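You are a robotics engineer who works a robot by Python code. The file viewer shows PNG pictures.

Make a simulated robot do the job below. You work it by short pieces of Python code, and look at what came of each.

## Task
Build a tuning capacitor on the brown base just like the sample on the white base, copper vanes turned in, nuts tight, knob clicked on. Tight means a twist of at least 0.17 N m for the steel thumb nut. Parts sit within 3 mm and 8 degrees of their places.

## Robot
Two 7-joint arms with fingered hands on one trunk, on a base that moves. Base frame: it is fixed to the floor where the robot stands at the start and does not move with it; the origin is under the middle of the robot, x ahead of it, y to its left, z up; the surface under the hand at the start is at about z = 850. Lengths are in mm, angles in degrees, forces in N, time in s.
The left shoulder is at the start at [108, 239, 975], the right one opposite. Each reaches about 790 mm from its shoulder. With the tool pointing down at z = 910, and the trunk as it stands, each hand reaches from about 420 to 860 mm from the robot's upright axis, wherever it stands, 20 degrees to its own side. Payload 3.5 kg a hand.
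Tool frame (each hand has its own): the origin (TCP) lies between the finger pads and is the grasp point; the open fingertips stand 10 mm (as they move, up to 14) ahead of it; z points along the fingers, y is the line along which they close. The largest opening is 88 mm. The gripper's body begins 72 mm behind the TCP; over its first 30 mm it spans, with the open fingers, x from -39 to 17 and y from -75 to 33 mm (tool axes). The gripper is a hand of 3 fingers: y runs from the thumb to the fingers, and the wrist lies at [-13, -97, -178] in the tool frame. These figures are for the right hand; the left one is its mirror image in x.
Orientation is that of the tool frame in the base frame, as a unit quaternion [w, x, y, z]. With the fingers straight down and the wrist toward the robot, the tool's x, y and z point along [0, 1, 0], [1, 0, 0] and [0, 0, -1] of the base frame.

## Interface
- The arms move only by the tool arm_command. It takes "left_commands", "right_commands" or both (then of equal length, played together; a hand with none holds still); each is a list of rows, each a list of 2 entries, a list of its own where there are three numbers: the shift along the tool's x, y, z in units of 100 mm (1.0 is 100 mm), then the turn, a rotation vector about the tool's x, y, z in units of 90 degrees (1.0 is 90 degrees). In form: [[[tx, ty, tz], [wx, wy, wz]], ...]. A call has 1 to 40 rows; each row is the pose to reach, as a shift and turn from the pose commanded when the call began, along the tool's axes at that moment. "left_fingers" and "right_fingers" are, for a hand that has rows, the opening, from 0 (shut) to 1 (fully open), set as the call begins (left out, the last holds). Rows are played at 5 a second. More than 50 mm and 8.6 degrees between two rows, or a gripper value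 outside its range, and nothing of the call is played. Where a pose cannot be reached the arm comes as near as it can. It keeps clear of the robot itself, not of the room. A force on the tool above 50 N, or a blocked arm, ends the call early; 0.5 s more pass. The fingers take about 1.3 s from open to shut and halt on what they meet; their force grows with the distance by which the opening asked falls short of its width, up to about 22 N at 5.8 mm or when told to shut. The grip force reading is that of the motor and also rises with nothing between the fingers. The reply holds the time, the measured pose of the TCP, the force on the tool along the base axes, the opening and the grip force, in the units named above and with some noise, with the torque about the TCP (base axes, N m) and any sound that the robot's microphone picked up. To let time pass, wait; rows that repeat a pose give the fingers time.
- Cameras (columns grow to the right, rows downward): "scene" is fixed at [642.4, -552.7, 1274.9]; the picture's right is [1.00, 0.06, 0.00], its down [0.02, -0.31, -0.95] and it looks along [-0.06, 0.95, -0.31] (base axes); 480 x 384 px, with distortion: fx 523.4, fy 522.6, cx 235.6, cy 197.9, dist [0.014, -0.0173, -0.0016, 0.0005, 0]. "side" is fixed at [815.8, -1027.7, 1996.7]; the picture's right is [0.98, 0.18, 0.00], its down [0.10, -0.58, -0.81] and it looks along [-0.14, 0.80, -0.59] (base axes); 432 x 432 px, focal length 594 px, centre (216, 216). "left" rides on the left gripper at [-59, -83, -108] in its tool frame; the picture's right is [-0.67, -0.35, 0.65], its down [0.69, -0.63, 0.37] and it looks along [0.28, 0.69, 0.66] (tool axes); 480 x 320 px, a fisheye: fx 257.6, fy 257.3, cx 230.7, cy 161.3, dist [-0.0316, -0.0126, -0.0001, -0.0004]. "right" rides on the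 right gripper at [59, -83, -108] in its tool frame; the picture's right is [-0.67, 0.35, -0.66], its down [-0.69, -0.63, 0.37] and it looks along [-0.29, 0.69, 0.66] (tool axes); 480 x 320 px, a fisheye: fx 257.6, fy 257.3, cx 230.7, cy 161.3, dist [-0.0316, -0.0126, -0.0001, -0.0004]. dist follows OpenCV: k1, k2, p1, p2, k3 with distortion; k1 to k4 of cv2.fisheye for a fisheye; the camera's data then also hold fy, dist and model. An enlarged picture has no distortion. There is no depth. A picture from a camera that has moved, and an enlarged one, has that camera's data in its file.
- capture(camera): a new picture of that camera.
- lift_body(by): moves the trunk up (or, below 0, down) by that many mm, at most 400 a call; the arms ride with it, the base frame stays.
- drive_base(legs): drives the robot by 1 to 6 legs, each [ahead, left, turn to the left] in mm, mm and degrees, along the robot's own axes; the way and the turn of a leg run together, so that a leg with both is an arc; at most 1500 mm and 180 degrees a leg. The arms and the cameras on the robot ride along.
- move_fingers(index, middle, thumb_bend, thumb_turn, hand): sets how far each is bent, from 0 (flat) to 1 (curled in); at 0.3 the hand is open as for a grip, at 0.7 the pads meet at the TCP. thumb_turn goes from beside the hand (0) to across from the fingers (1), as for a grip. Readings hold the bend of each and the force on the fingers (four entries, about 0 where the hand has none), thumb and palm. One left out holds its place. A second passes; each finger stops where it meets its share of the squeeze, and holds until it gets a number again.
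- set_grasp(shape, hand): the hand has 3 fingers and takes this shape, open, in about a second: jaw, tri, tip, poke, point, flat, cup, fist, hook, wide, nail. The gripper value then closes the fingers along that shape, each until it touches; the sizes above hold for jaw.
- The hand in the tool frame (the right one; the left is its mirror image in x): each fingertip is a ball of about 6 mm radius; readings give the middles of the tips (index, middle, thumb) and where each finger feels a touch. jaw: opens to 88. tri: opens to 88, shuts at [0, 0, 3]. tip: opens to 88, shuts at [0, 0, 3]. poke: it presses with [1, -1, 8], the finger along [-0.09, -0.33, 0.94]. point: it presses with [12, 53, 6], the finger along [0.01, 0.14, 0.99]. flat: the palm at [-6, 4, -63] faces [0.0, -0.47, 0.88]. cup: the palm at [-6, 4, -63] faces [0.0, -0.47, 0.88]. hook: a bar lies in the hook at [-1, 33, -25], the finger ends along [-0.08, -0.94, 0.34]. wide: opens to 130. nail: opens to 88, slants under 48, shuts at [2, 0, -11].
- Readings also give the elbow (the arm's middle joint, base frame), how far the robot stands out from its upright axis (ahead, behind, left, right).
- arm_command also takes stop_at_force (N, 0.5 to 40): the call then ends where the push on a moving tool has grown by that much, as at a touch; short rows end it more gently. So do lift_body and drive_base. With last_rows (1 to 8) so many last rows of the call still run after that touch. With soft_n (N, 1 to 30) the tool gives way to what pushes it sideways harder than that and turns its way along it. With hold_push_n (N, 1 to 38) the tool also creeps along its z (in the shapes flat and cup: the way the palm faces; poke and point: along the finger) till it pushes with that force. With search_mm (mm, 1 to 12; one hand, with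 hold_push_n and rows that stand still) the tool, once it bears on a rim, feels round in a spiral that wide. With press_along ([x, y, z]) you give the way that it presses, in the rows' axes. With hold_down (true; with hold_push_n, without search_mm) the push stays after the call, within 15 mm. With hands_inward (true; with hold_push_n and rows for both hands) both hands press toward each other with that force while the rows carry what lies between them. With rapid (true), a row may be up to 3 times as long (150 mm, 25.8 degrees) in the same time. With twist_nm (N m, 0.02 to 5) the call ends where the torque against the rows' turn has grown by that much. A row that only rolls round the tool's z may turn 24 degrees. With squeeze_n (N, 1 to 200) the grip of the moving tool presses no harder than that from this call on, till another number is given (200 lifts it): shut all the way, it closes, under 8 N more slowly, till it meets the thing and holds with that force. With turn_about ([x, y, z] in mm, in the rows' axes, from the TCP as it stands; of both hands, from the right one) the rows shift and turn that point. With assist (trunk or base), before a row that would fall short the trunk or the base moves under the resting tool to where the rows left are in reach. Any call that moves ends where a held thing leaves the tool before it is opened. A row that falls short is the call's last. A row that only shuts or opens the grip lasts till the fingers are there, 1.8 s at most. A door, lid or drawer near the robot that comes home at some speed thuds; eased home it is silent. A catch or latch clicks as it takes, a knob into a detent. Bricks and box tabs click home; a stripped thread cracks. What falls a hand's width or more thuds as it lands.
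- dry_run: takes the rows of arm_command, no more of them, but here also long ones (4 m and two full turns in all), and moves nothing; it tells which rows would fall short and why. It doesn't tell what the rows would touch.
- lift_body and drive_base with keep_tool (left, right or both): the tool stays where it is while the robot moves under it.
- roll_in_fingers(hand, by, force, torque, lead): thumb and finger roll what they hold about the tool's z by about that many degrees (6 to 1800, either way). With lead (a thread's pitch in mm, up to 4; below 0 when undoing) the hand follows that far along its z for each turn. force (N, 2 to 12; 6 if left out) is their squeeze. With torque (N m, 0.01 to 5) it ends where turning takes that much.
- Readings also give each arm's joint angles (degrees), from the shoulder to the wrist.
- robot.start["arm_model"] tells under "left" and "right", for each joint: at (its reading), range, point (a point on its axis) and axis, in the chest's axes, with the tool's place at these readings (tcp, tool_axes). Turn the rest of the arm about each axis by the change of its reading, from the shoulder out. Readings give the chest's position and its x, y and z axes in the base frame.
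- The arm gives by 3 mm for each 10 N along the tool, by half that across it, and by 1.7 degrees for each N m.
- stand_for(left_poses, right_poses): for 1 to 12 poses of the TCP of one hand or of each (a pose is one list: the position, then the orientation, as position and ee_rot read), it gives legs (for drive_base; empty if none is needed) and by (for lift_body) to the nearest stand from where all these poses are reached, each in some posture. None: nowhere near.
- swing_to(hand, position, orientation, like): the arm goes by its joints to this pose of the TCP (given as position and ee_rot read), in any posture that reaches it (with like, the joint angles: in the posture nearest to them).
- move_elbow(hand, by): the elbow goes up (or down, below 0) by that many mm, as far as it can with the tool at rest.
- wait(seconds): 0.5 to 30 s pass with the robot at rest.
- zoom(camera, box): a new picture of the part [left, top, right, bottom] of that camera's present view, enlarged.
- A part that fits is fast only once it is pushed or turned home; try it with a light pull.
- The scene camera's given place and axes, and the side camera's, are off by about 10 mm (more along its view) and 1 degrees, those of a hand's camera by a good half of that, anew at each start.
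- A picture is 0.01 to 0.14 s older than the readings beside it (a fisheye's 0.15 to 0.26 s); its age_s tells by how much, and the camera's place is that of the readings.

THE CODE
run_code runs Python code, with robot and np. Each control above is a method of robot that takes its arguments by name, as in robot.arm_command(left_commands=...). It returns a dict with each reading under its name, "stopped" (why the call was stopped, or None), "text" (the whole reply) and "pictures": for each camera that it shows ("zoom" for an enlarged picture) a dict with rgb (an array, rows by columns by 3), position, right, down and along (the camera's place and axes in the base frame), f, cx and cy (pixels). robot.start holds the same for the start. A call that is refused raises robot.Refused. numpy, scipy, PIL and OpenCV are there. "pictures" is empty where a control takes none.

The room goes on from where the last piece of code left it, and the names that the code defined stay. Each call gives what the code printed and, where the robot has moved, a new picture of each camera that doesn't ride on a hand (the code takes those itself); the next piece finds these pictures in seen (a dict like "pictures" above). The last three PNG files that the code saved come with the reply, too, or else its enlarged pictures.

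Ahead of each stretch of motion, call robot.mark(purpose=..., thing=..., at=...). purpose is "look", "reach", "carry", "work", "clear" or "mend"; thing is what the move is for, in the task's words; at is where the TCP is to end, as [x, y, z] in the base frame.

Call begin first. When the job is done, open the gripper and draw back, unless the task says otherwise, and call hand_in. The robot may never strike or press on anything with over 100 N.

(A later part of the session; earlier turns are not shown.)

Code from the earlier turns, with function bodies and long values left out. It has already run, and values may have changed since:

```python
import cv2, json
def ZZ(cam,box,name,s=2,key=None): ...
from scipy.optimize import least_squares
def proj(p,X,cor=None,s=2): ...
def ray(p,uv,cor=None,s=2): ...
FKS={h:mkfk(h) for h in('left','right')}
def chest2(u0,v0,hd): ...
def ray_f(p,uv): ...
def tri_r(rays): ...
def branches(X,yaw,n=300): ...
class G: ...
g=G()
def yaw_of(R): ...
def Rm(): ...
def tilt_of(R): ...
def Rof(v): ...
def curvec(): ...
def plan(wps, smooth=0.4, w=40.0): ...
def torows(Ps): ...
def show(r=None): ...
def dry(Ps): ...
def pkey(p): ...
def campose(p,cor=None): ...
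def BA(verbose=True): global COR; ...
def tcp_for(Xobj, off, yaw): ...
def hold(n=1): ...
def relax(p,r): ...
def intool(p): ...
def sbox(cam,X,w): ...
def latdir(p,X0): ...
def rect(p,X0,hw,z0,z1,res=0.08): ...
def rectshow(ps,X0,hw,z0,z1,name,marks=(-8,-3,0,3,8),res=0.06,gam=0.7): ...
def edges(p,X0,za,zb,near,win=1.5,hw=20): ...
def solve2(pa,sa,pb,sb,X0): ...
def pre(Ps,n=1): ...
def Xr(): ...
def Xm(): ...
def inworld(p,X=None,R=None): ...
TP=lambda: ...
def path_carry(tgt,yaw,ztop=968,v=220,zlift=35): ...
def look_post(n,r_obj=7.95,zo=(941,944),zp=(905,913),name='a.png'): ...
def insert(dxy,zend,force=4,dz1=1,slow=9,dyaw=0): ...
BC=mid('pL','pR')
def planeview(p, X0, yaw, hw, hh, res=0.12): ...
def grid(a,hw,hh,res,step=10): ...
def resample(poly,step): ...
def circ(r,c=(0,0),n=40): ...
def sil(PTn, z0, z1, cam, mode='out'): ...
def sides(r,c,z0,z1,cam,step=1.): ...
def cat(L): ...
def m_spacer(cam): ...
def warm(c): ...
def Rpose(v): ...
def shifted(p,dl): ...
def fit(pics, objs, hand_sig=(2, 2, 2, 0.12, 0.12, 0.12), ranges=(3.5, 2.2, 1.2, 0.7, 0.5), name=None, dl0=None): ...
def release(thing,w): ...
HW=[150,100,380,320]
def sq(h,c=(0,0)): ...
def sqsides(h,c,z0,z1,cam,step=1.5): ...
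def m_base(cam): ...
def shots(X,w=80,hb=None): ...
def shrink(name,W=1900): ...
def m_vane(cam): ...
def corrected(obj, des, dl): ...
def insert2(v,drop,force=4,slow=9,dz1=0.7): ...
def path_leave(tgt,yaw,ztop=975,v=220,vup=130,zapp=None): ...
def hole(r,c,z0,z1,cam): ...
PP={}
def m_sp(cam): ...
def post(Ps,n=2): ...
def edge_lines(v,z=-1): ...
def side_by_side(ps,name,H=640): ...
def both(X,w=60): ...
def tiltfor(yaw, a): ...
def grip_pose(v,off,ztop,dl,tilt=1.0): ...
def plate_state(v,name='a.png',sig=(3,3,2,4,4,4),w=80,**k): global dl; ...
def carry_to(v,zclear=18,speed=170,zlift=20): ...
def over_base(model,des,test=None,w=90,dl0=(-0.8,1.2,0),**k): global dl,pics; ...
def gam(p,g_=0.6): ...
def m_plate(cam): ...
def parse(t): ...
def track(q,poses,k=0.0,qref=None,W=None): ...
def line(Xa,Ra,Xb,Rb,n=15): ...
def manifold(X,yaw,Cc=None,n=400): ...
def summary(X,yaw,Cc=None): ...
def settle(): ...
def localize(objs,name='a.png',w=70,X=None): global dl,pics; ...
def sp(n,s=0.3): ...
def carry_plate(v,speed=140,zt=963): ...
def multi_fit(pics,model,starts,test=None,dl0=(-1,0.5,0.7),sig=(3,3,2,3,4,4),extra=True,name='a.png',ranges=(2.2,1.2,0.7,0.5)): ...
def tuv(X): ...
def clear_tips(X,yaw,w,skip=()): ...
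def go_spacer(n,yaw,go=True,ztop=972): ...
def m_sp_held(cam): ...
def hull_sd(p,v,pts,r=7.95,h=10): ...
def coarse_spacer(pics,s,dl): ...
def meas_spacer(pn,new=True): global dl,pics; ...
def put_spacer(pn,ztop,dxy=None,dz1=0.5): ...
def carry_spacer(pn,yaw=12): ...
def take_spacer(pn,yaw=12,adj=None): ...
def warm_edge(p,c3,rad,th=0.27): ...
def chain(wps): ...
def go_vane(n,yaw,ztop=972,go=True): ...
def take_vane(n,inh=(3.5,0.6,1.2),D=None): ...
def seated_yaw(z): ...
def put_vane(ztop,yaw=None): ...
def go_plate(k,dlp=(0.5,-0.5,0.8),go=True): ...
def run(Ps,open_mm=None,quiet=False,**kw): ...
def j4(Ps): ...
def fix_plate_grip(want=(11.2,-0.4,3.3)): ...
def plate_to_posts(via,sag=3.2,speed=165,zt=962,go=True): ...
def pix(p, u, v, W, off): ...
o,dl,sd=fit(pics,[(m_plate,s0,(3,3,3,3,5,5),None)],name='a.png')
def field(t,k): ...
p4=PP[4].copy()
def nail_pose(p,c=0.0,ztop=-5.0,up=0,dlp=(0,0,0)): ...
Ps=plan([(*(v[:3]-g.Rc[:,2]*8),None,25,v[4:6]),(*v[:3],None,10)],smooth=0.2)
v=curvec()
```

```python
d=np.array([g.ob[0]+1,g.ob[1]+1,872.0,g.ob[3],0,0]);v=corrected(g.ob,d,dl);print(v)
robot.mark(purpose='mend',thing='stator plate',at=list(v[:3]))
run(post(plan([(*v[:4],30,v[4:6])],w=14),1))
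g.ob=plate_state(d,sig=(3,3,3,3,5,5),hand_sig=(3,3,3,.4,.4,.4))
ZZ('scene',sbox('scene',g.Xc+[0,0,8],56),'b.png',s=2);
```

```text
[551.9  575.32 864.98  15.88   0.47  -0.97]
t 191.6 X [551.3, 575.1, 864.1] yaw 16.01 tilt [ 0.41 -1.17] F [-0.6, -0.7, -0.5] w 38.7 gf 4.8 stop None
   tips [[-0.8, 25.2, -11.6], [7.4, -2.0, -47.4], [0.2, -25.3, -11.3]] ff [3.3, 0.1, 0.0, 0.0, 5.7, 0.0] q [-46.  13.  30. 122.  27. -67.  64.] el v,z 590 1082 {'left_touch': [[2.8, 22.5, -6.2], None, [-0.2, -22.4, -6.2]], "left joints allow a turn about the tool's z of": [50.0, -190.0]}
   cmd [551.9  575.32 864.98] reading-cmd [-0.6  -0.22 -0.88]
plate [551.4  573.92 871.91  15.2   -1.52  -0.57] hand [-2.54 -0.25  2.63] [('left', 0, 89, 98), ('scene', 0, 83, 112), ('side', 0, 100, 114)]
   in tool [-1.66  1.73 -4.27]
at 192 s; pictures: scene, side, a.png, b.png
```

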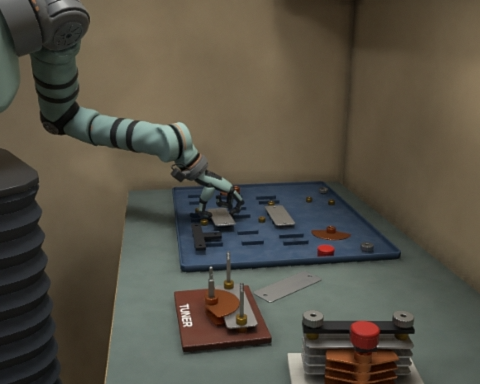

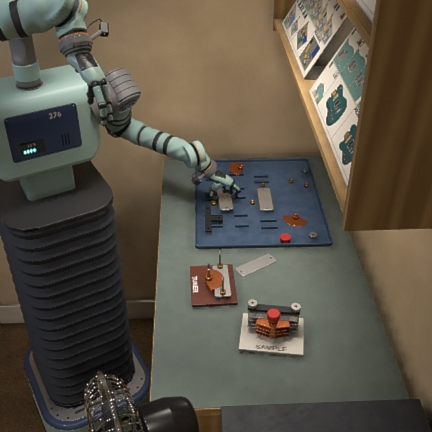

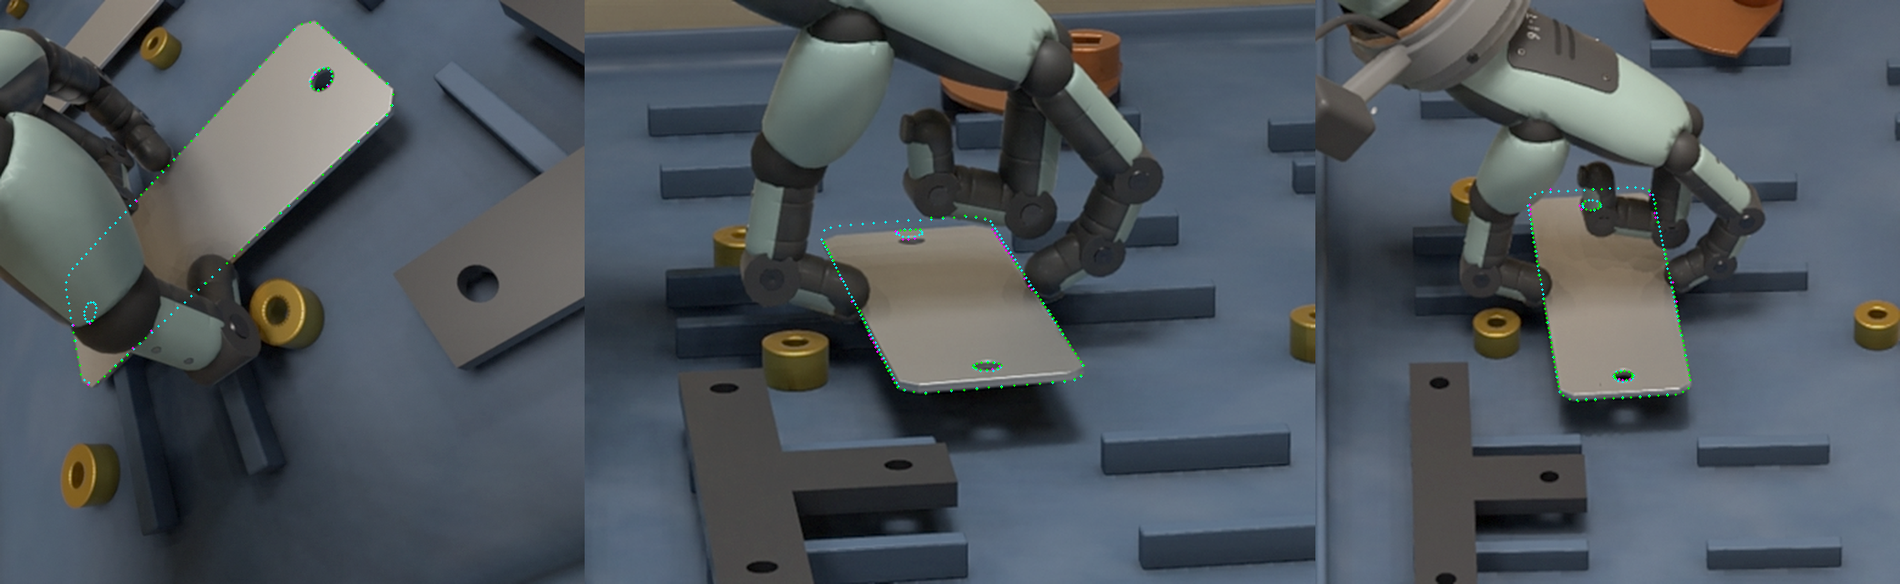

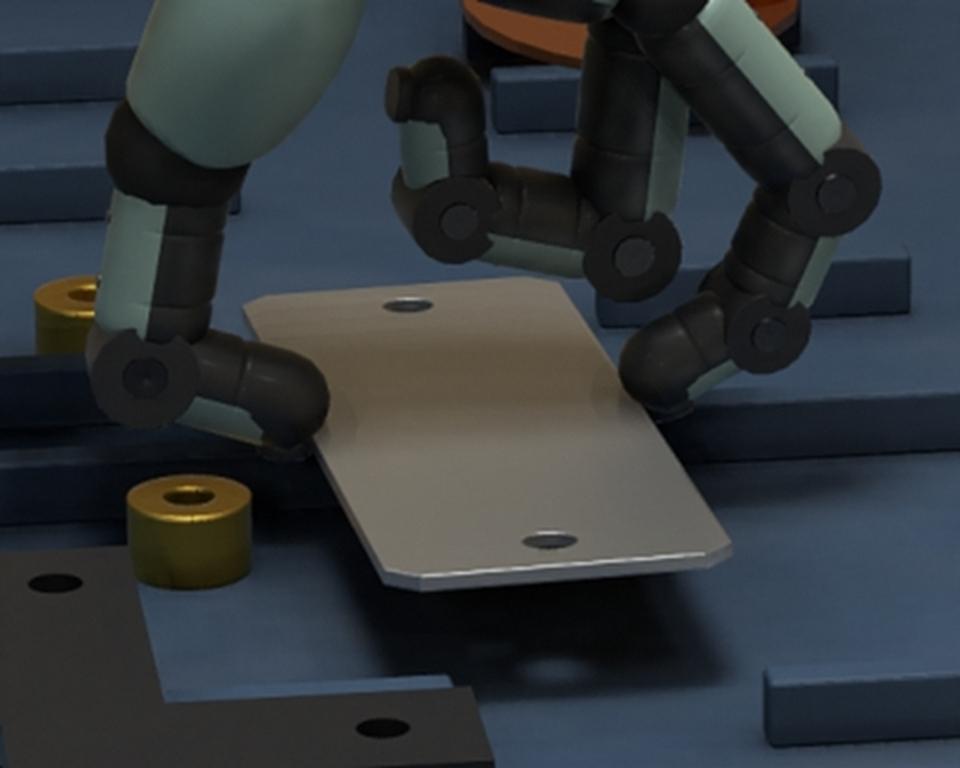

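```python
ob=g.ob.copy();ob[4]=-2.8;ob[5]=-0.9;ob[2]=871.3
d=np.array([588.9,632.2,867.0,12.5,0,0]);v=corrected(ob,d,dl);c=curvec();print(v)
a=c+(v-c)*0.2;b=c+(v-c)*0.9
Ps=plan([(a[0],a[1],c[2]+3.5,a[3],50,v[4:6]),(b[0],b[1],c[2]+3,v[3],60),(v[0],v[1],c[2]+1.5,v[3],30),(v[0],v[1],v[2]+0.3,v[3],15)],w=14)
robot.mark(purpose='mend',thing='stator plate',at=list(v[:3]))
run(post(Ps,1))
g.ob=plate_state(d,sig=(3,3,3,3,5,5),hand_sig=(3,3,3,.4,.4,.4))
```

```text
[589.4  633.88 860.77  13.12   3.26  -0.22]
t 194.0 X [587.8, 634.5, 860.3] yaw 13.14 tilt [ 2.9 -0.4] F [-0.5, 0.1, -0.3] w 38.4 gf 4.9 stop None
   tips [[-0.8, 25.2, -11.6], [7.4, -2.0, -47.4], [-1.3, -25.2, -10.2]] ff [3.6, 0.0, 0.0, 0.0, 6.5, 0.1] q [-47.  23.  34. 111.  34. -60.  56.] el v,z 612 1104 {'left_touch': [[3.0, 21.5, -6.5], None, [-0.7, -21.8, -6.0]], "left joints allow a turn about the tool's z of": [310.0, -180.0]}
   cmd [589.4  633.88 861.07] reading-cmd [-1.6   0.62 -0.77]
plate [589.35 631.13 867.77  13.01   0.13   0.5 ] hand [-1.39 -1.3   1.87] [('left', 0, 82, 98), ('scene', 0, 109, 129), ('side', 0, 98, 114)]
   in tool [-1.45  1.06 -4.9 ]
at 194 s; pictures: scene, side, a.png
```

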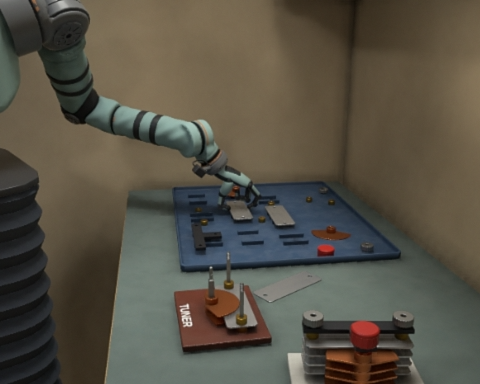

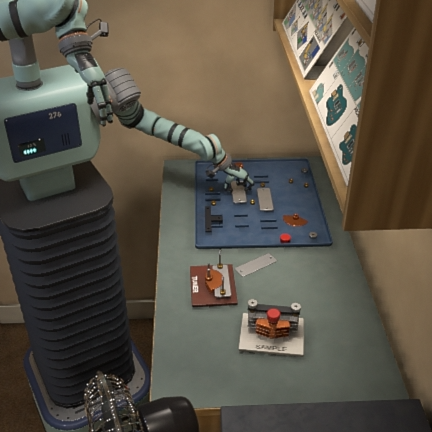

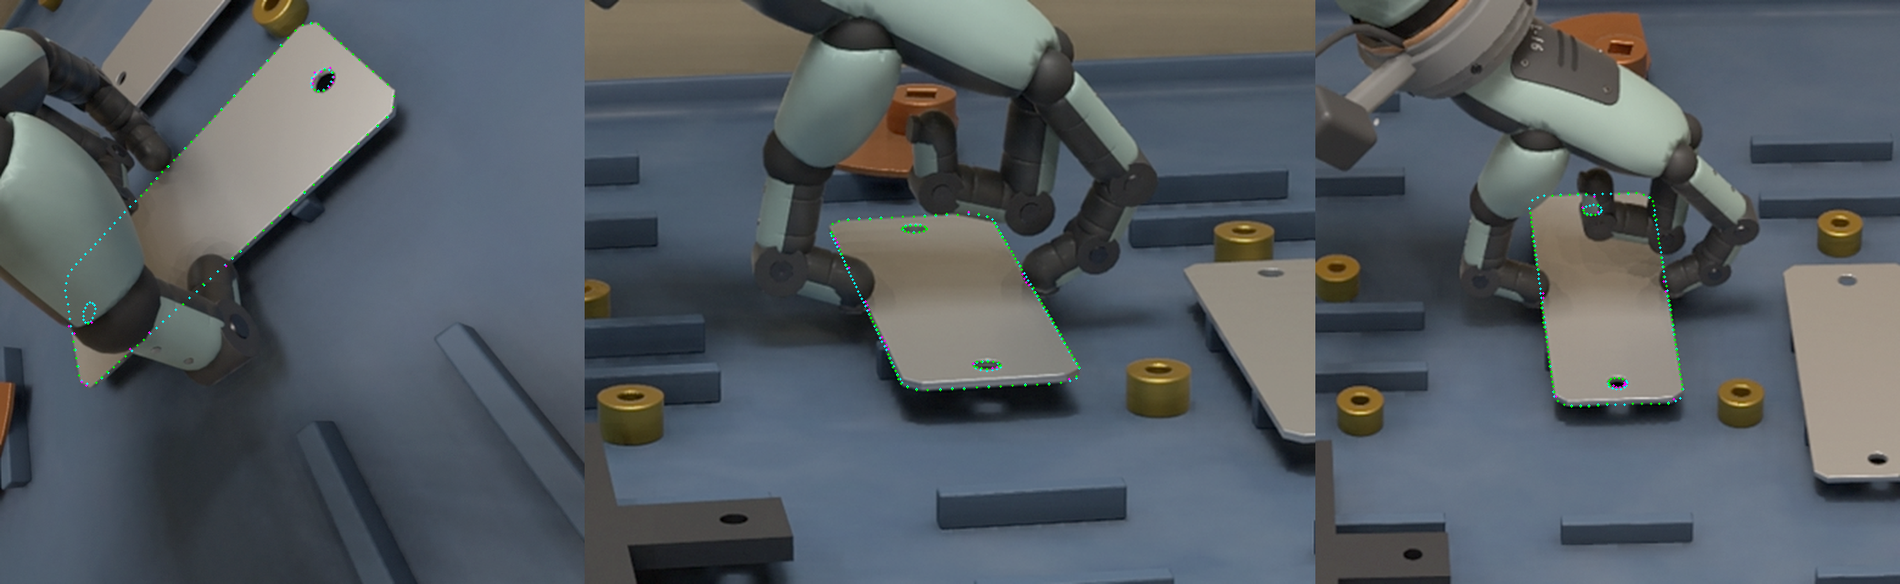

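```python
robot.mark(purpose='mend',thing='stator plate',at=list(Xm()))
run(hold(2),open_mm=48,quiet=True)
pp=np.array([589.3,631.5,866.85,13.0,0,0])
v=grip_pose(pp,(10.3,-0.4),2.6,np.array([0.2,-0.6,0.7]),0.5)
run(plan([(v[0],v[1],890,v[3],80,v[4:6])]),quiet=True)
g.r=robot.set_grasp(shape='jaw',hand='left')
pics=shots(pp[:3]);o,dl,sd=fit(pics,[(m_plate,pp,(2,2,.1,2,.1,.1),None)],hand_sig=(2,2,2,.2,.2,.2));pp=o[0];print(pp,dl)
v=grip_pose(pp,(10.3,-0.4),2.6,np.array([0.2,-0.6,0.7]),0.5)
robot.mark(purpose='reach',thing='stator plate',at=list(v[:3]))
run(post(plan([(v[0],v[1],887,v[3],10,v[4:6]),(*v[:4],45)]),3),open_mm=52)
g.ob=plate_state(pp,sig=(1,1,.1,.5,.1,.1))
```

```text
[590.1  631.65 866.86  13.12   0.09   0.03] [-0.87  0.16  1.06 -0.03  0.04  0.11]
t 200.4 X [590.9, 622.7, 866.7] yaw 13.07 tilt [-0.03 -0.41] F [-0.3, 0.1, -0.8] w 52.8 gf 0.0 stop None
   tips [[-4.5, 31.8, 3.0], [9.2, 31.4, 3.1], [0.5, -32.1, 1.9]] ff [0.1, 0.1, 0.0, 0.0, 0.1, 0.0] q [-47.  23.  34. 112.  38. -60.  57.] el v,z 614 1103 {'left_mean force': [-0.06, -0.32, 0.09], 'right_mean force': [0.05, -0.04, 0.04], "left joints allow a turn about the tool's z of": [40.0, -180.0]}
   cmd [592.63 622.31 868.76] reading-cmd [-1.73  0.39 -2.06]
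plate [590.08 631.62 866.84  13.16   0.13  -0.02] hand [-0.15 -0.26  0.71] [('left', 0, 100, 109), ('scene', 0, 122, 135), ('side', 0, 119, 129)]
   in tool [ 9.86 -0.19  2.62]
at 200 s; pictures: scene, side, a.png
```

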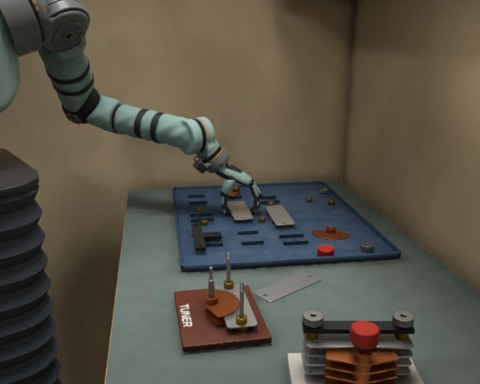

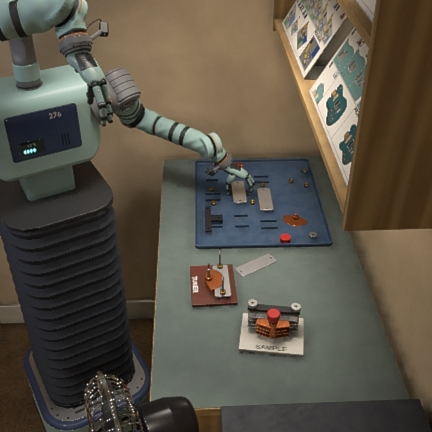

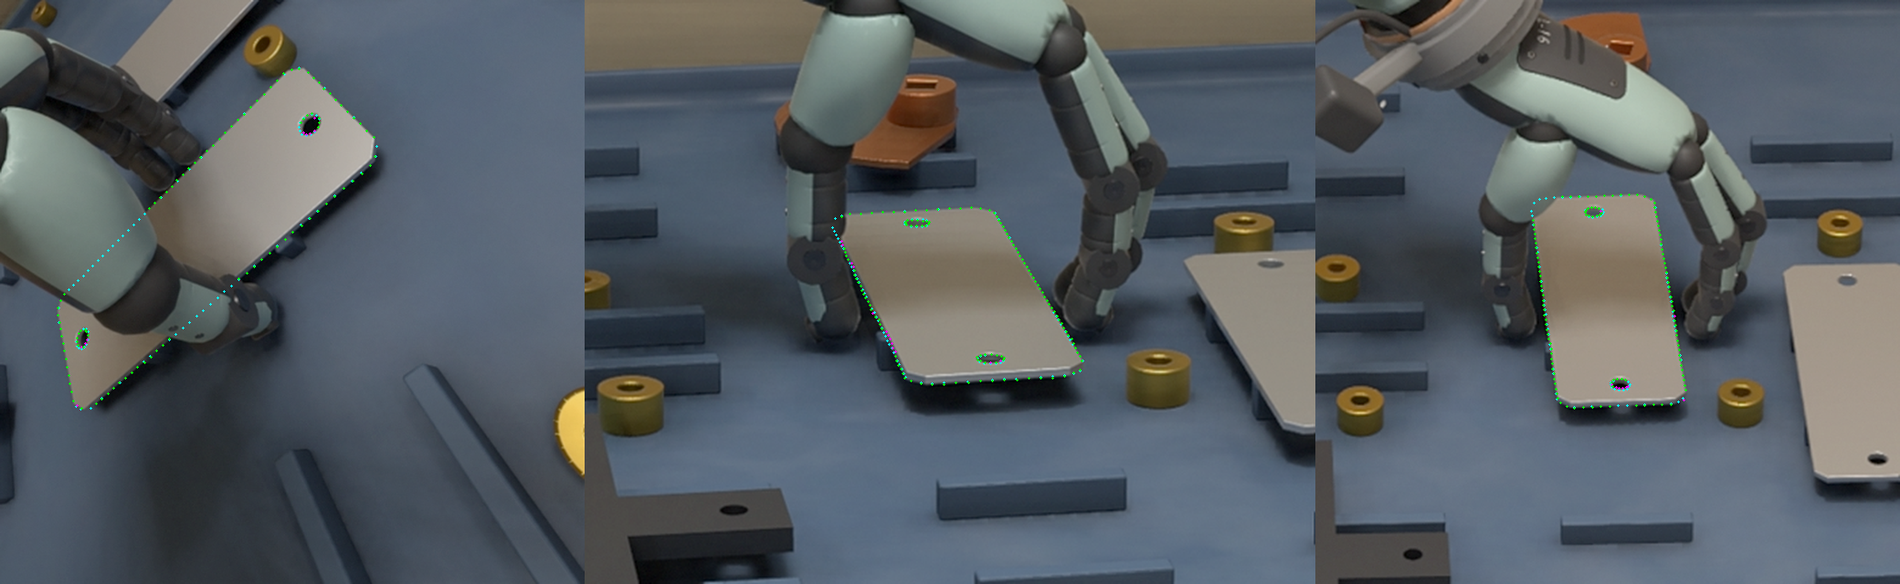

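```python
ph=intool(ZZ('left',HW,None));print(ph['rgb'].shape)
S=ph['rgb'].shape[0]/584.
def from_holes(h1,h2,pitch=0):
    def res(x):
        e=np.array([np.cos(x[3]),np.sin(x[3]),pitch]);W=np.array([x[:3]-53.8*e,x[:3]+53.8*e])
        return (proj(ph,W,s=1)-np.array([h1,h2])*S).ravel()
    x=least_squares(res,[11,0,3,0]).x;x[3]=np.degrees(x[3]);return x
for n,h1,h2 in (('P2 pre',(307,127),(81,338)),('P2 grip',(306,128),(82,342)),('P4 pre1',(310,126),(81,341)),('P4 pre2',(307,135),(79,346)),('P4 grip',(303,130),(80,344)),('now',(310,124),(82,338))):
    print(n,from_holes(h1,h2))
def plate_in_tool(ph,s=(10.5,0,3)):
    # the plate's pose in the tool frame from the hand picture alone (frame flipped so that z is up)
    F=np.diag([1.,-1,-1]);q=dict(ph);q.pop('_R',None)
    for k in ('position','right','down','along'): q[k]=F@np.array(ph[k])
    o,_,sd=fit([q],[(m_plate,[s[0],-s[1],-s[2],90,0,0],(3,3,3,3,1,1),None)],hand_sig=(1e-3,)*6,ranges=(2,1,0.6,0.4),name='a.png')
    print('in tool',F@o[0][:3],o[0][3:],sd[6:],g.fitinfo);return o[0]
plate_in_tool(ph)
ZZ('scene',sbox('scene',g.Xc+[0,0,8],56),'b.png',s=3);
```

```text
(480, 480, 3)
P2 pre [10.59  0.13  2.79  0.53]
P2 grip [11.05 -0.28  3.29 -0.32]
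P4 pre1 [ 9.64 -1.54  1.62  0.27]
P4 pre2 [12.03 -2.17  2.47  0.6 ]
P4 grip [12.06 -0.31  3.13 -0.46]
now [ 9.32 -0.6   2.05  0.34]
in tool [ 9.89 -0.01  2.78] [89.9  -0.04 -0.17] [0.1  0.26 0.34 0.23 0.34 0.3 ] [('left', 0, 99, 108)]
at 200 s; pictures: a.png, b.png
```

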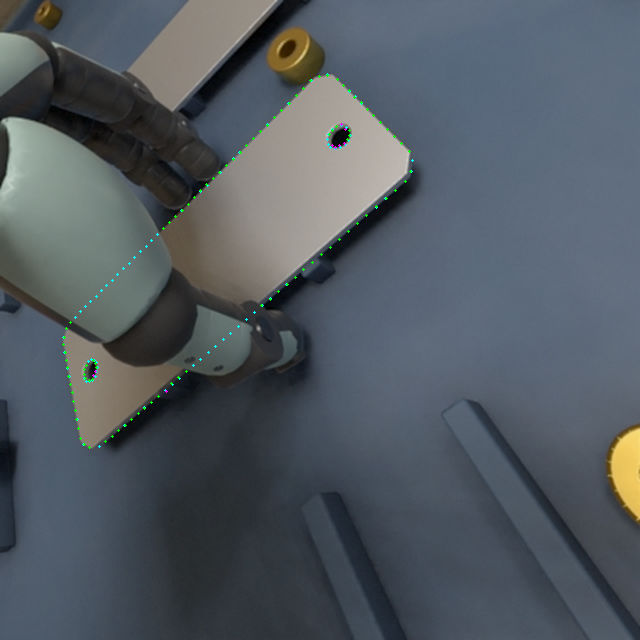

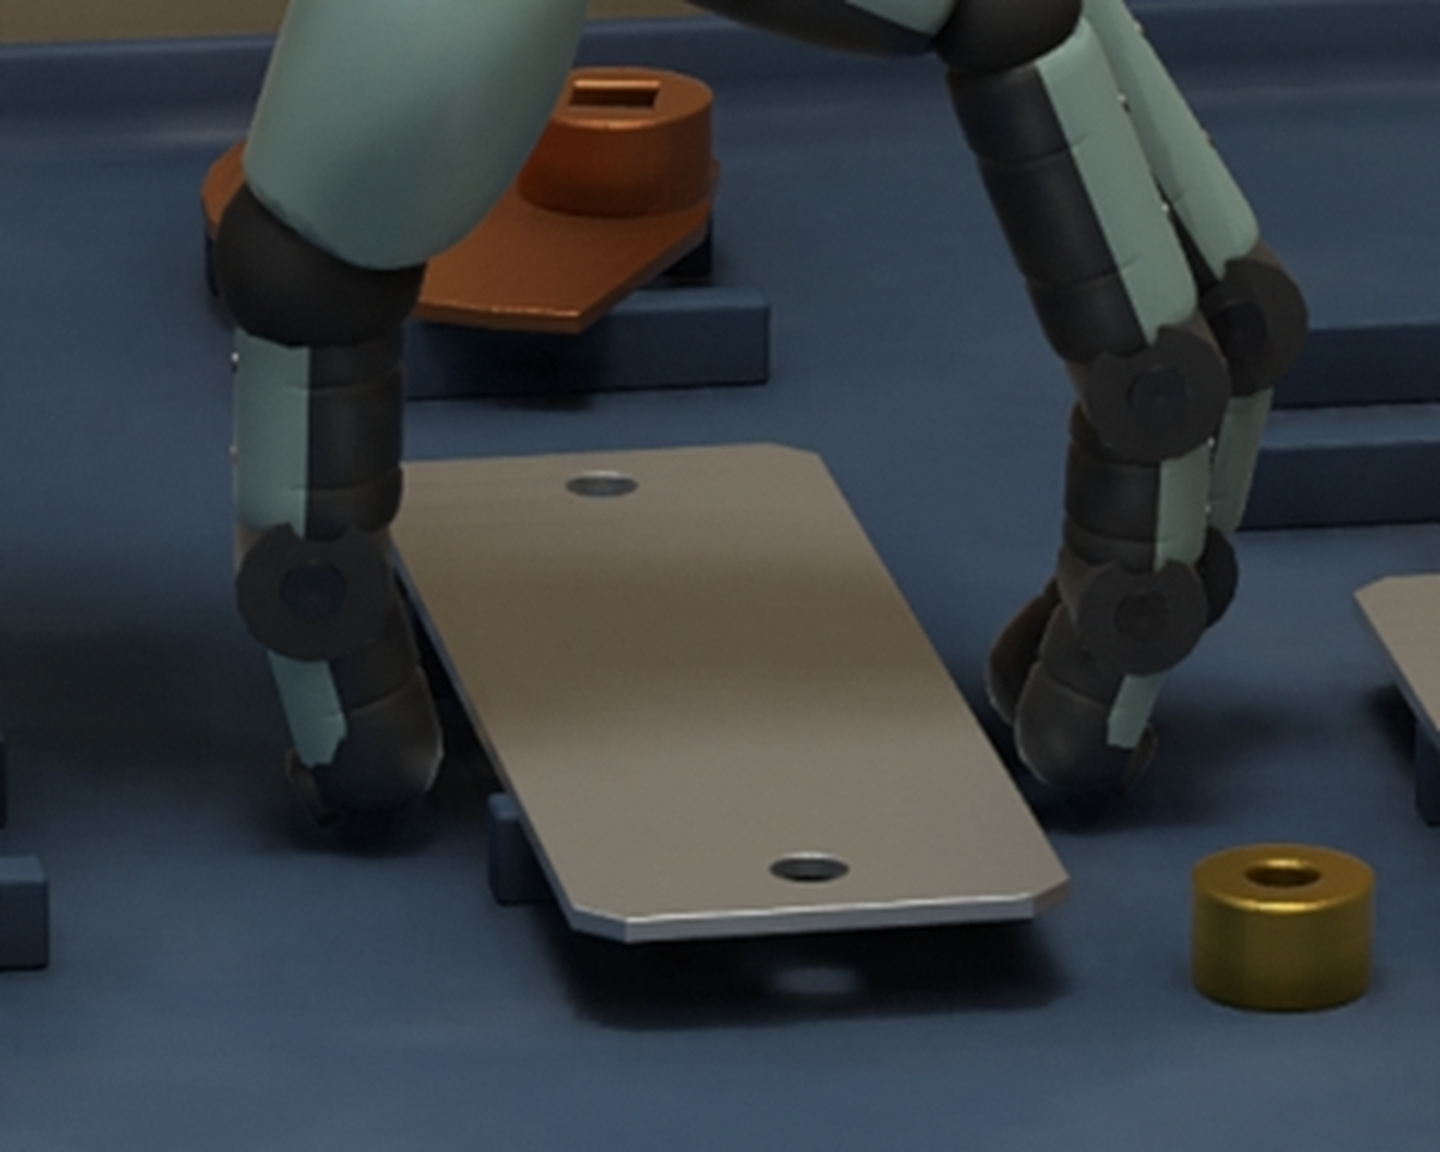

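```python
fk=FKS['left']
def swing(q0,Ps,qend=None):
    # running integral of the joints' centripetal term at the TCP, tool axes (mm/s)
    T=track(q0,[(v[:3],Rof(v)) for v in Ps],k=0.0 if qend is None else 0.12,qref=None if qend is None else np.array(qend,float));Q=np.array([q for q,_ in T]);out=[np.zeros(3)]
    for a,b in zip(Q[:-1],Q[1:]):
        X,R,_,_=fk(np.array([a,(a+b)/2,b]));acc=(X[0]-2*X[1]+X[2])/0.1**2;out.append(out[-1]+acc@R[1]*0.2)
    return np.array(out),Q
sv=(g.Xc.copy(),g.Rc.copy())
g.Xc=np.array([590.7,622.85,881.53]);g.Rc=Rof([0,0,0,11.78,0.2,-0.98])
Pa=np.vstack([hold(1),carry_plate(np.array([610.88,162.86,945.76,13.28,3.05,0.47]))])
a,Q=swing([-58,42,23,113,31,-51,80],Pa);print('P2',a[::3].round(0).tolist(),Q[-1].round())
g.Xc=np.array([481.25,714.54,870.38]);c=curvec();v=np.array([610.45,162.33,945.97,12.67,3.4,-1.58])
Pb=np.vstack([hold(1),plan([(c[0],c[1],c[2]+18,None,60),(520,630,900,12,165),(598,440,905,12.3,165),(606,322,962,12.7,165),(610,162,962,12.7,150)],smooth=0.5)])
a,Q=swing([-64,12,38,111,51,-39,28],Pb);print('P4',a[:12].round(0).tolist(),Q[9].round())
g.Xc,g.Rc=sv
```

```text
P2 [[0.0, 0.0, 0.0], [6.0, 1.0, -16.0], [14.0, 3.0, -53.0], [22.0, 4.0, -93.0], [21.0, -2.0, -140.0], [8.0, -22.0, -179.0], [4.0, -41.0, -207.0], [9.0, -44.0, -214.0], [10.0, -44.0, -214.0]] [  19.   16.   -8.  103.   33. -139.  118.]
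P4 [[0.0, 0.0, 0.0], [-0.0, -0.0, 0.0], [-0.0, -1.0, 0.0], [5.0, -2.0, -3.0], [18.0, -2.0, -16.0], [34.0, 0.0, -38.0], [46.0, 2.0, -60.0], [55.0, 4.0, -81.0], [61.0, 6.0, -102.0], [64.0, 7.0, -122.0], [65.0, 7.0, -142.0], [63.0, 6.0, -161.0]] [-39.   8.  34. 130.  32. -81.  58.]
at 200 s; pictures: none, as the robot has not moved
```

```python
def joint_z(Xbox,plate,c,pts,w=80):
    p=ZZ('scene',sbox('scene',np.array(Xbox),w),None);s=p['rgb'].shape[0]/584.;R=Rpose(plate);out=[]
    for (u,vv),xo in zip(pts,(-7.0,-12.0,-11.5)):
        o,d=ray(p,np.array([(u-585)*s,vv*s]),s=1);o=(o-plate[:3])@R;d=d@R;t=(xo-c-o[1])/d[1];q=o+t*d;out.append((round(q[0],1),round(q[2],2)))
    return out
A=np.array
print('P2 pre ',joint_z(PP[2][:3],A([588.97,632.25,866.8,11.84,0,0]),11.1,[(810,266),(1112,196),(1103,273)]))
print('P2 grip',joint_z(PP[2][:3],A([588.7,632.5,866.8,12.16,0,0]),11.35,[(822,265),(1100,197),(1083,272)]))
print('P4 pre1',joint_z([479.04,725.77,866.85],A([479,725.5,866.8,11.8,0,0]),10.2,[(817,268),(1098,203),(1095,276)]))
print('P4 pre2',joint_z([479,725.41,866.82],A([479,725.5,866.8,11.8,0,0]),12.7,[(816,255),(1098,190),(1095,264)]))
print('P4 grip',joint_z([478.98,725.53,866.71],A([479.8,725.6,866.8,13.06,0,0]),12.55,[(834,256),(1084,195),(1078,268)]))
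print('now    ',joint_z(pp[:3],A([590.08,631.62,866.8,13.16,0,0]),9.86,[(815,260),(1114,189),(1108,268)]))
print([sbox('scene',A(x),80) for x in (PP[2][:3],[479.04,725.77,866.85],[479,725.41,866.82],[478.98,725.53,866.71],pp[:3])])
```

```text
P2 pre  [(np.float64(-37.9), np.float64(16.01)), (np.float64(37.9), np.float64(32.52)), (np.float64(36.0), np.float64(12.03))]
P2 grip [(np.float64(-34.8), np.float64(16.18)), (np.float64(35.0), np.float64(32.31)), (np.float64(31.0), np.float64(12.47))]
P4 pre1 [(np.float64(-37.7), np.float64(15.32)), (np.float64(38.5), np.float64(31.9)), (np.float64(37.4), np.float64(11.06))]
P4 pre2 [(np.float64(-38.0), np.float64(17.13)), (np.float64(38.3), np.float64(33.69)), (np.float64(37.3), np.float64(12.58))]
P4 grip [(np.float64(-34.5), np.float64(16.84)), (np.float64(33.2), np.float64(32.2)), (np.float64(31.4), np.float64(11.41))]
now     [(np.float64(-38.1), np.float64(15.33)), (np.float64(37.3), np.float64(31.56)), (np.float64(36.1), np.float64(10.48))]
[[199, 177, 279, 241], [157, 164, 237, 228], [157, 165, 237, 229], [157, 165, 237, 229], [199, 178, 279, 242]]
at 200 s; pictures: 549_zoom.png, 550_zoom.png, 551_zoom.png
```

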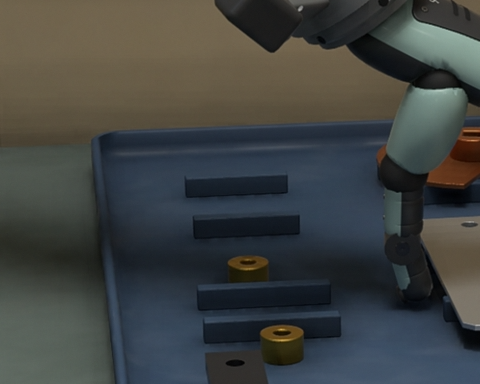

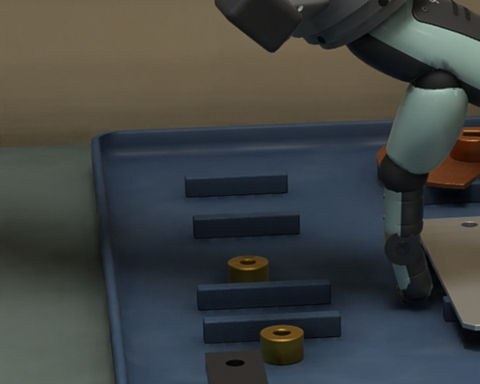

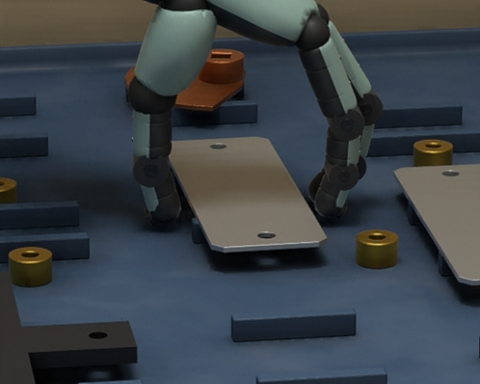

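```python
def joint_z2(Xbox,plate,hand,c,pts,w=80):
    p=ZZ('scene',sbox('scene',np.array(Xbox),w),None);s=p['rgb'].shape[0]/584.;R=Rpose(A([0,0,0,*hand]));Rp=R.T@Rpose(plate);out=[]
    for (u,vv),xo,(ex,ey) in zip(pts,(-7.0,-12.0,-11.5),((-22,0),(22,-5),(22,-5))):
        o,d=ray(p,np.array([(u-585)*s,vv*s]),s=1);o=(o-plate[:3])@R;d=d@R;t=(xo-c-o[1])/d[1];q=o+t*d;e=Rp@[ex,ey-c,0];out.append(float(round(q[2]-e[2],2)))
    return out
print('grip  ',joint_z2(PP[2][:3],A([588.64,632.65,867.0,12.16,-.1,-.75]),(11.78,.2,-.98),11.35,[(822,265),(1100,197),(1083,272)]))
print('lifted',joint_z2([588.7,633.04,878.89],A([588.65,633.18,878.73,12.5,-1.88,-1.15]),(11.78,.2,-.98),11.45,[(821,265),(1100,197),(1083,272)]))
d0=A([BC[0]-10,BC[1],931.])
print('hover ',joint_z2(d0,A([607.3,174.9,943.29,13.38,-1.25,1.6]),(13.27,3.05,.47),11.6,[(817,207),(1228,117),(1205,221)],w=90))
print('ins 1 ',joint_z2(d0+[0,0,-10.77],A([607,176.0,932.75,14.15,0.38,0.5]),(13.87,4.6,-.52),11.7,[(820,220),(1224,119),(1203,221)],w=90))
print('ins 2 ',joint_z2(d0+[0,0,888.49-943],A([607.11,175.72,887.13,14.08,-.74,-1.51]),(13.87,4.6,-.52),11.8,[(826,229),(1225,132),(1203,234)],w=90))
ZZ('scene',sbox('scene',g.Xc+[0,0,8],56),'b.png',s=1);
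```

```text
grip   [16.28, 31.56, 11.78]
lifted [16.19, 31.25, 11.59]
hover  [15.45, 30.86, 10.58]
ins 1  [15.34, 31.22, 10.94]
ins 2  [17.04, 30.89, 9.8]
at 200 s; pictures: b.png
```

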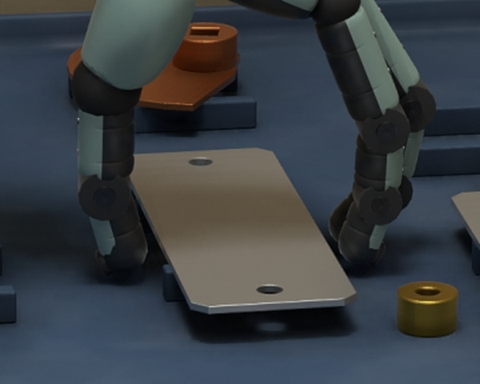

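```python
def ref_shots(X): 
    b=[sbox('scene',X+[0,0,8],60),sbox('side',X+[0,0,8],48)]
    return b,[ZZ('scene',b[0],None),ZZ('side',b[1],None)]
def moved(pa,pb,Xp,r=8.5):
    # 3D shift of the patch round point Xp between two picture pairs
    Am=[];bm=[]
    for a,b in zip(pa,pb):
        uv=proj(a,Xp,s=1);o,Rc=campose(a);ppm=a['f']/((Xp-o)@Rc[:,2]);h=int(r*ppm);u,v=int(uv[0]),int(uv[1]);m=int(4*ppm)
        ga=np.sqrt(a['rgb'].astype(np.float32));gb=np.sqrt(b['rgb'].astype(np.float32))
        yy,xx=np.mgrid[-h:h+1,-h:h+1];mk=np.repeat((np.hypot(xx,yy)<=h)[...,None],3,2).astype(np.float32)
        T=ga[v-h:v+h+1,u-h:u+h+1];I=gb[v-h-m:v+h+m+1,u-h-m:u+h+m+1]
        Rm_=cv2.matchTemplate(I,T,cv2.TM_CCOEFF_NORMED,mask=mk);j,i=np.unravel_index(np.nanargmax(Rm_),Rm_.shape)
        f=lambda l,c,r_:0.5*(l-r_)/(l-2*c+r_)
        du=i-m+f(*Rm_[j,i-1:i+2]);dv=j-m+f(*Rm_[j-1:j+2,i])
        J=np.array([proj(a,Xp+e,s=1)-uv for e in np.eye(3)]).T;Am.append(J/ppm);bm.append(np.array([du,dv])/ppm)
    return np.linalg.lstsq(np.vstack(Am),np.concatenate(bm),rcond=None)[0]
RB,R0=ref_shots(g.Xc);Rp=Rpose(g.ob)
JT=g.ob[:3]+Rp@[-38.1,-16.9,15.3];JI=g.ob[:3]+Rp@[37.3,-21.9,31.6]
def hand_shift():
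    pb=[ZZ('scene',RB[0],None),ZZ('side',RB[1],None)];a,b=moved(R0,pb,JT,7.5),moved(R0,pb,JI,7.5);print('thumb',a@Rp,'index',b@Rp);return a@Rp,b@Rp
v=curvec();v[2]+=1.3;v[:3]-=Rp[:,1]*0.5;v[4:6]=tiltfor(v[3],1.0)
robot.mark(purpose='reach',thing='stator plate',at=list(v[:3]))
run(np.repeat([v],3,0));hand_shift()
g.ob=plate_state(g.ob,sig=(.3,.3,.1,.3,.1,.1))
```

```text
t 201.1 X [592.0, 622.0, 868.7] yaw 13.24 tilt [-0.07 -0.82] F [0.1, 0.5, 0.2] w 52.8 gf 0.1 stop None
   tips [[-4.5, 31.8, 3.0], [9.2, 31.4, 3.1], [0.5, -32.1, 1.9]] ff [0.1, 0.1, 0.0, 0.1, 0.0, 0.0] q [-47.  23.  34. 112.  37. -60.  57.] el v,z 616 1106 {'left_mean force': [0.32, 0.15, 0.22], 'right_mean force': [-0.21, -0.08, 0.07], "left joints allow a turn about the tool's z of": [40.0, -180.0]}
   cmd [592.74 621.83 870.06] reading-cmd [-0.74  0.17 -1.36]
thumb [-0.22  0.66  0.99] index [-0.38  0.49  1.65]
plate [590.07 631.63 866.84  13.15   0.16  -0.06] hand [-0.61  0.08 -0.01] [('left', 0, 97, 105), ('scene', 0, 122, 137), ('side', 0, 122, 131)]
   in tool [9.93 0.14 3.21]
at 201 s; pictures: scene, side, a.png
```

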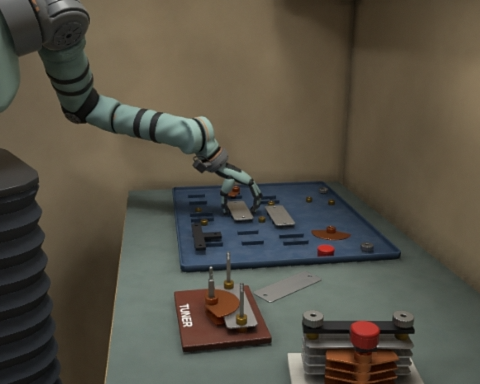

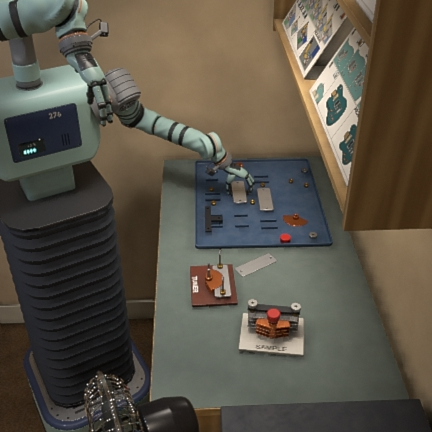

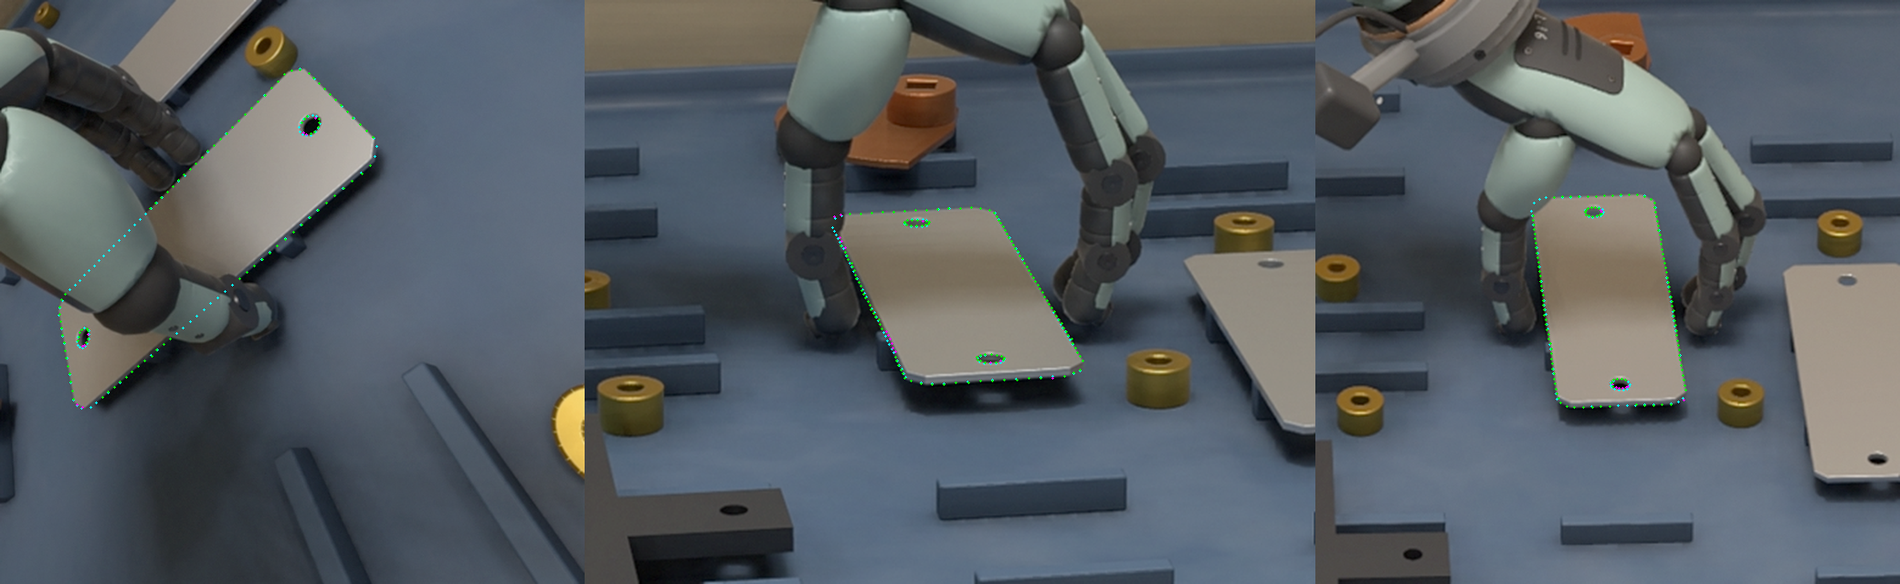

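```python
robot.mark(purpose='reach',thing='stator plate',at=list(Xm()))
run(hold(4),open_mm=38,squeeze_n=7)
g.ob=plate_state(g.ob);o0=g.ob.copy()
if abs(g.ob[4])<1.5 and abs(g.ob[5])<2 and g.r['left_finger forces'][4]>4:
    X=Xm();robot.mark(purpose='carry',thing='stator plate',at=[X[0],X[1],X[2]+12])
    run(post(plan([(X[0],X[1],X[2]+12,None,25)]),3))
    g.ob=plate_state(o0+[0,0,12,0,-1,0],name='b.png')
```

```text
t 202.7 X [592.0, 621.5, 868.9] yaw 13.24 tilt [-0.05 -0.98] F [-0.1, 0.9, 0.6] w 40.3 gf 6.3 stop None
   tips [[-6.0, 25.0, 2.8], [9.3, 25.5, 2.8], [0.1, -26.7, 1.8]] ff [3.9, 2.2, 0.0, 0.1, 6.2, 0.0] q [-47.  23.  34. 112.  37. -60.  57.] el v,z 615 1101 {'left_mean force': [-0.03, -0.16, 0.35], 'left_touch': [[-4.4, 21.2, 3.8], [8.8, 21.4, 3.4], [0.4, -22.0, 2.6]], 'right_mean force': [0.16, 0.08, 0.05], "left joints allow a turn about the tool's z of": [40.0, -180.0]}
   cmd [592.74 621.83 870.06] reading-cmd [-0.74 -0.33 -1.16]
plate [589.38 631.55 867.19  12.53  -0.46  -0.2 ] hand [-0.77 -0.37  0.28] [('left', 0, 93, 106), ('scene', 0, 102, 116), ('side', 0, 116, 130)]
   in tool [10.42 -0.29  3.14]
t 204.4 X [591.7, 622.1, 880.6] yaw 13.24 tilt [-0.05 -0.98] F [0.7, 0.3, -0.3] w 40.3 gf 7.2 stop None
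   tips [[-6.0, 25.0, 2.8], [9.3, 25.5, 2.8], [0.1, -26.7, 1.8]] ff [4.0, 2.1, 0.0, 0.0, 6.2, 0.0] q [-48.  24.  35. 114.  39. -62.  58.] el v,z 617 1110 {'left_mean force': [-0.1, -0.19, 0.01], 'left_touch': [[-5.0, 21.1, 3.0], [9.6, 21.6, 3.0], [-0.5, -21.8, 1.5]], 'right_mean force': [0.06, -0.36, 0.36], "left joints allow a turn about the tool's z of": [40.0, -180.0]}
   cmd [592.74 621.83 882.06] reading-cmd [-1.04  0.27 -1.46]
plate [589.99 631.3  878.33  12.47  -2.98  -0.6 ] hand [-0.17 -0.62 -0.03] [('left', 0, 102, 109), ('scene', 0, 112, 126), ('side', 0, 123, 133)]
   in tool [10.42 -0.29  3.69]
at 204 s; pictures: scene, side, a.png, b.png
```

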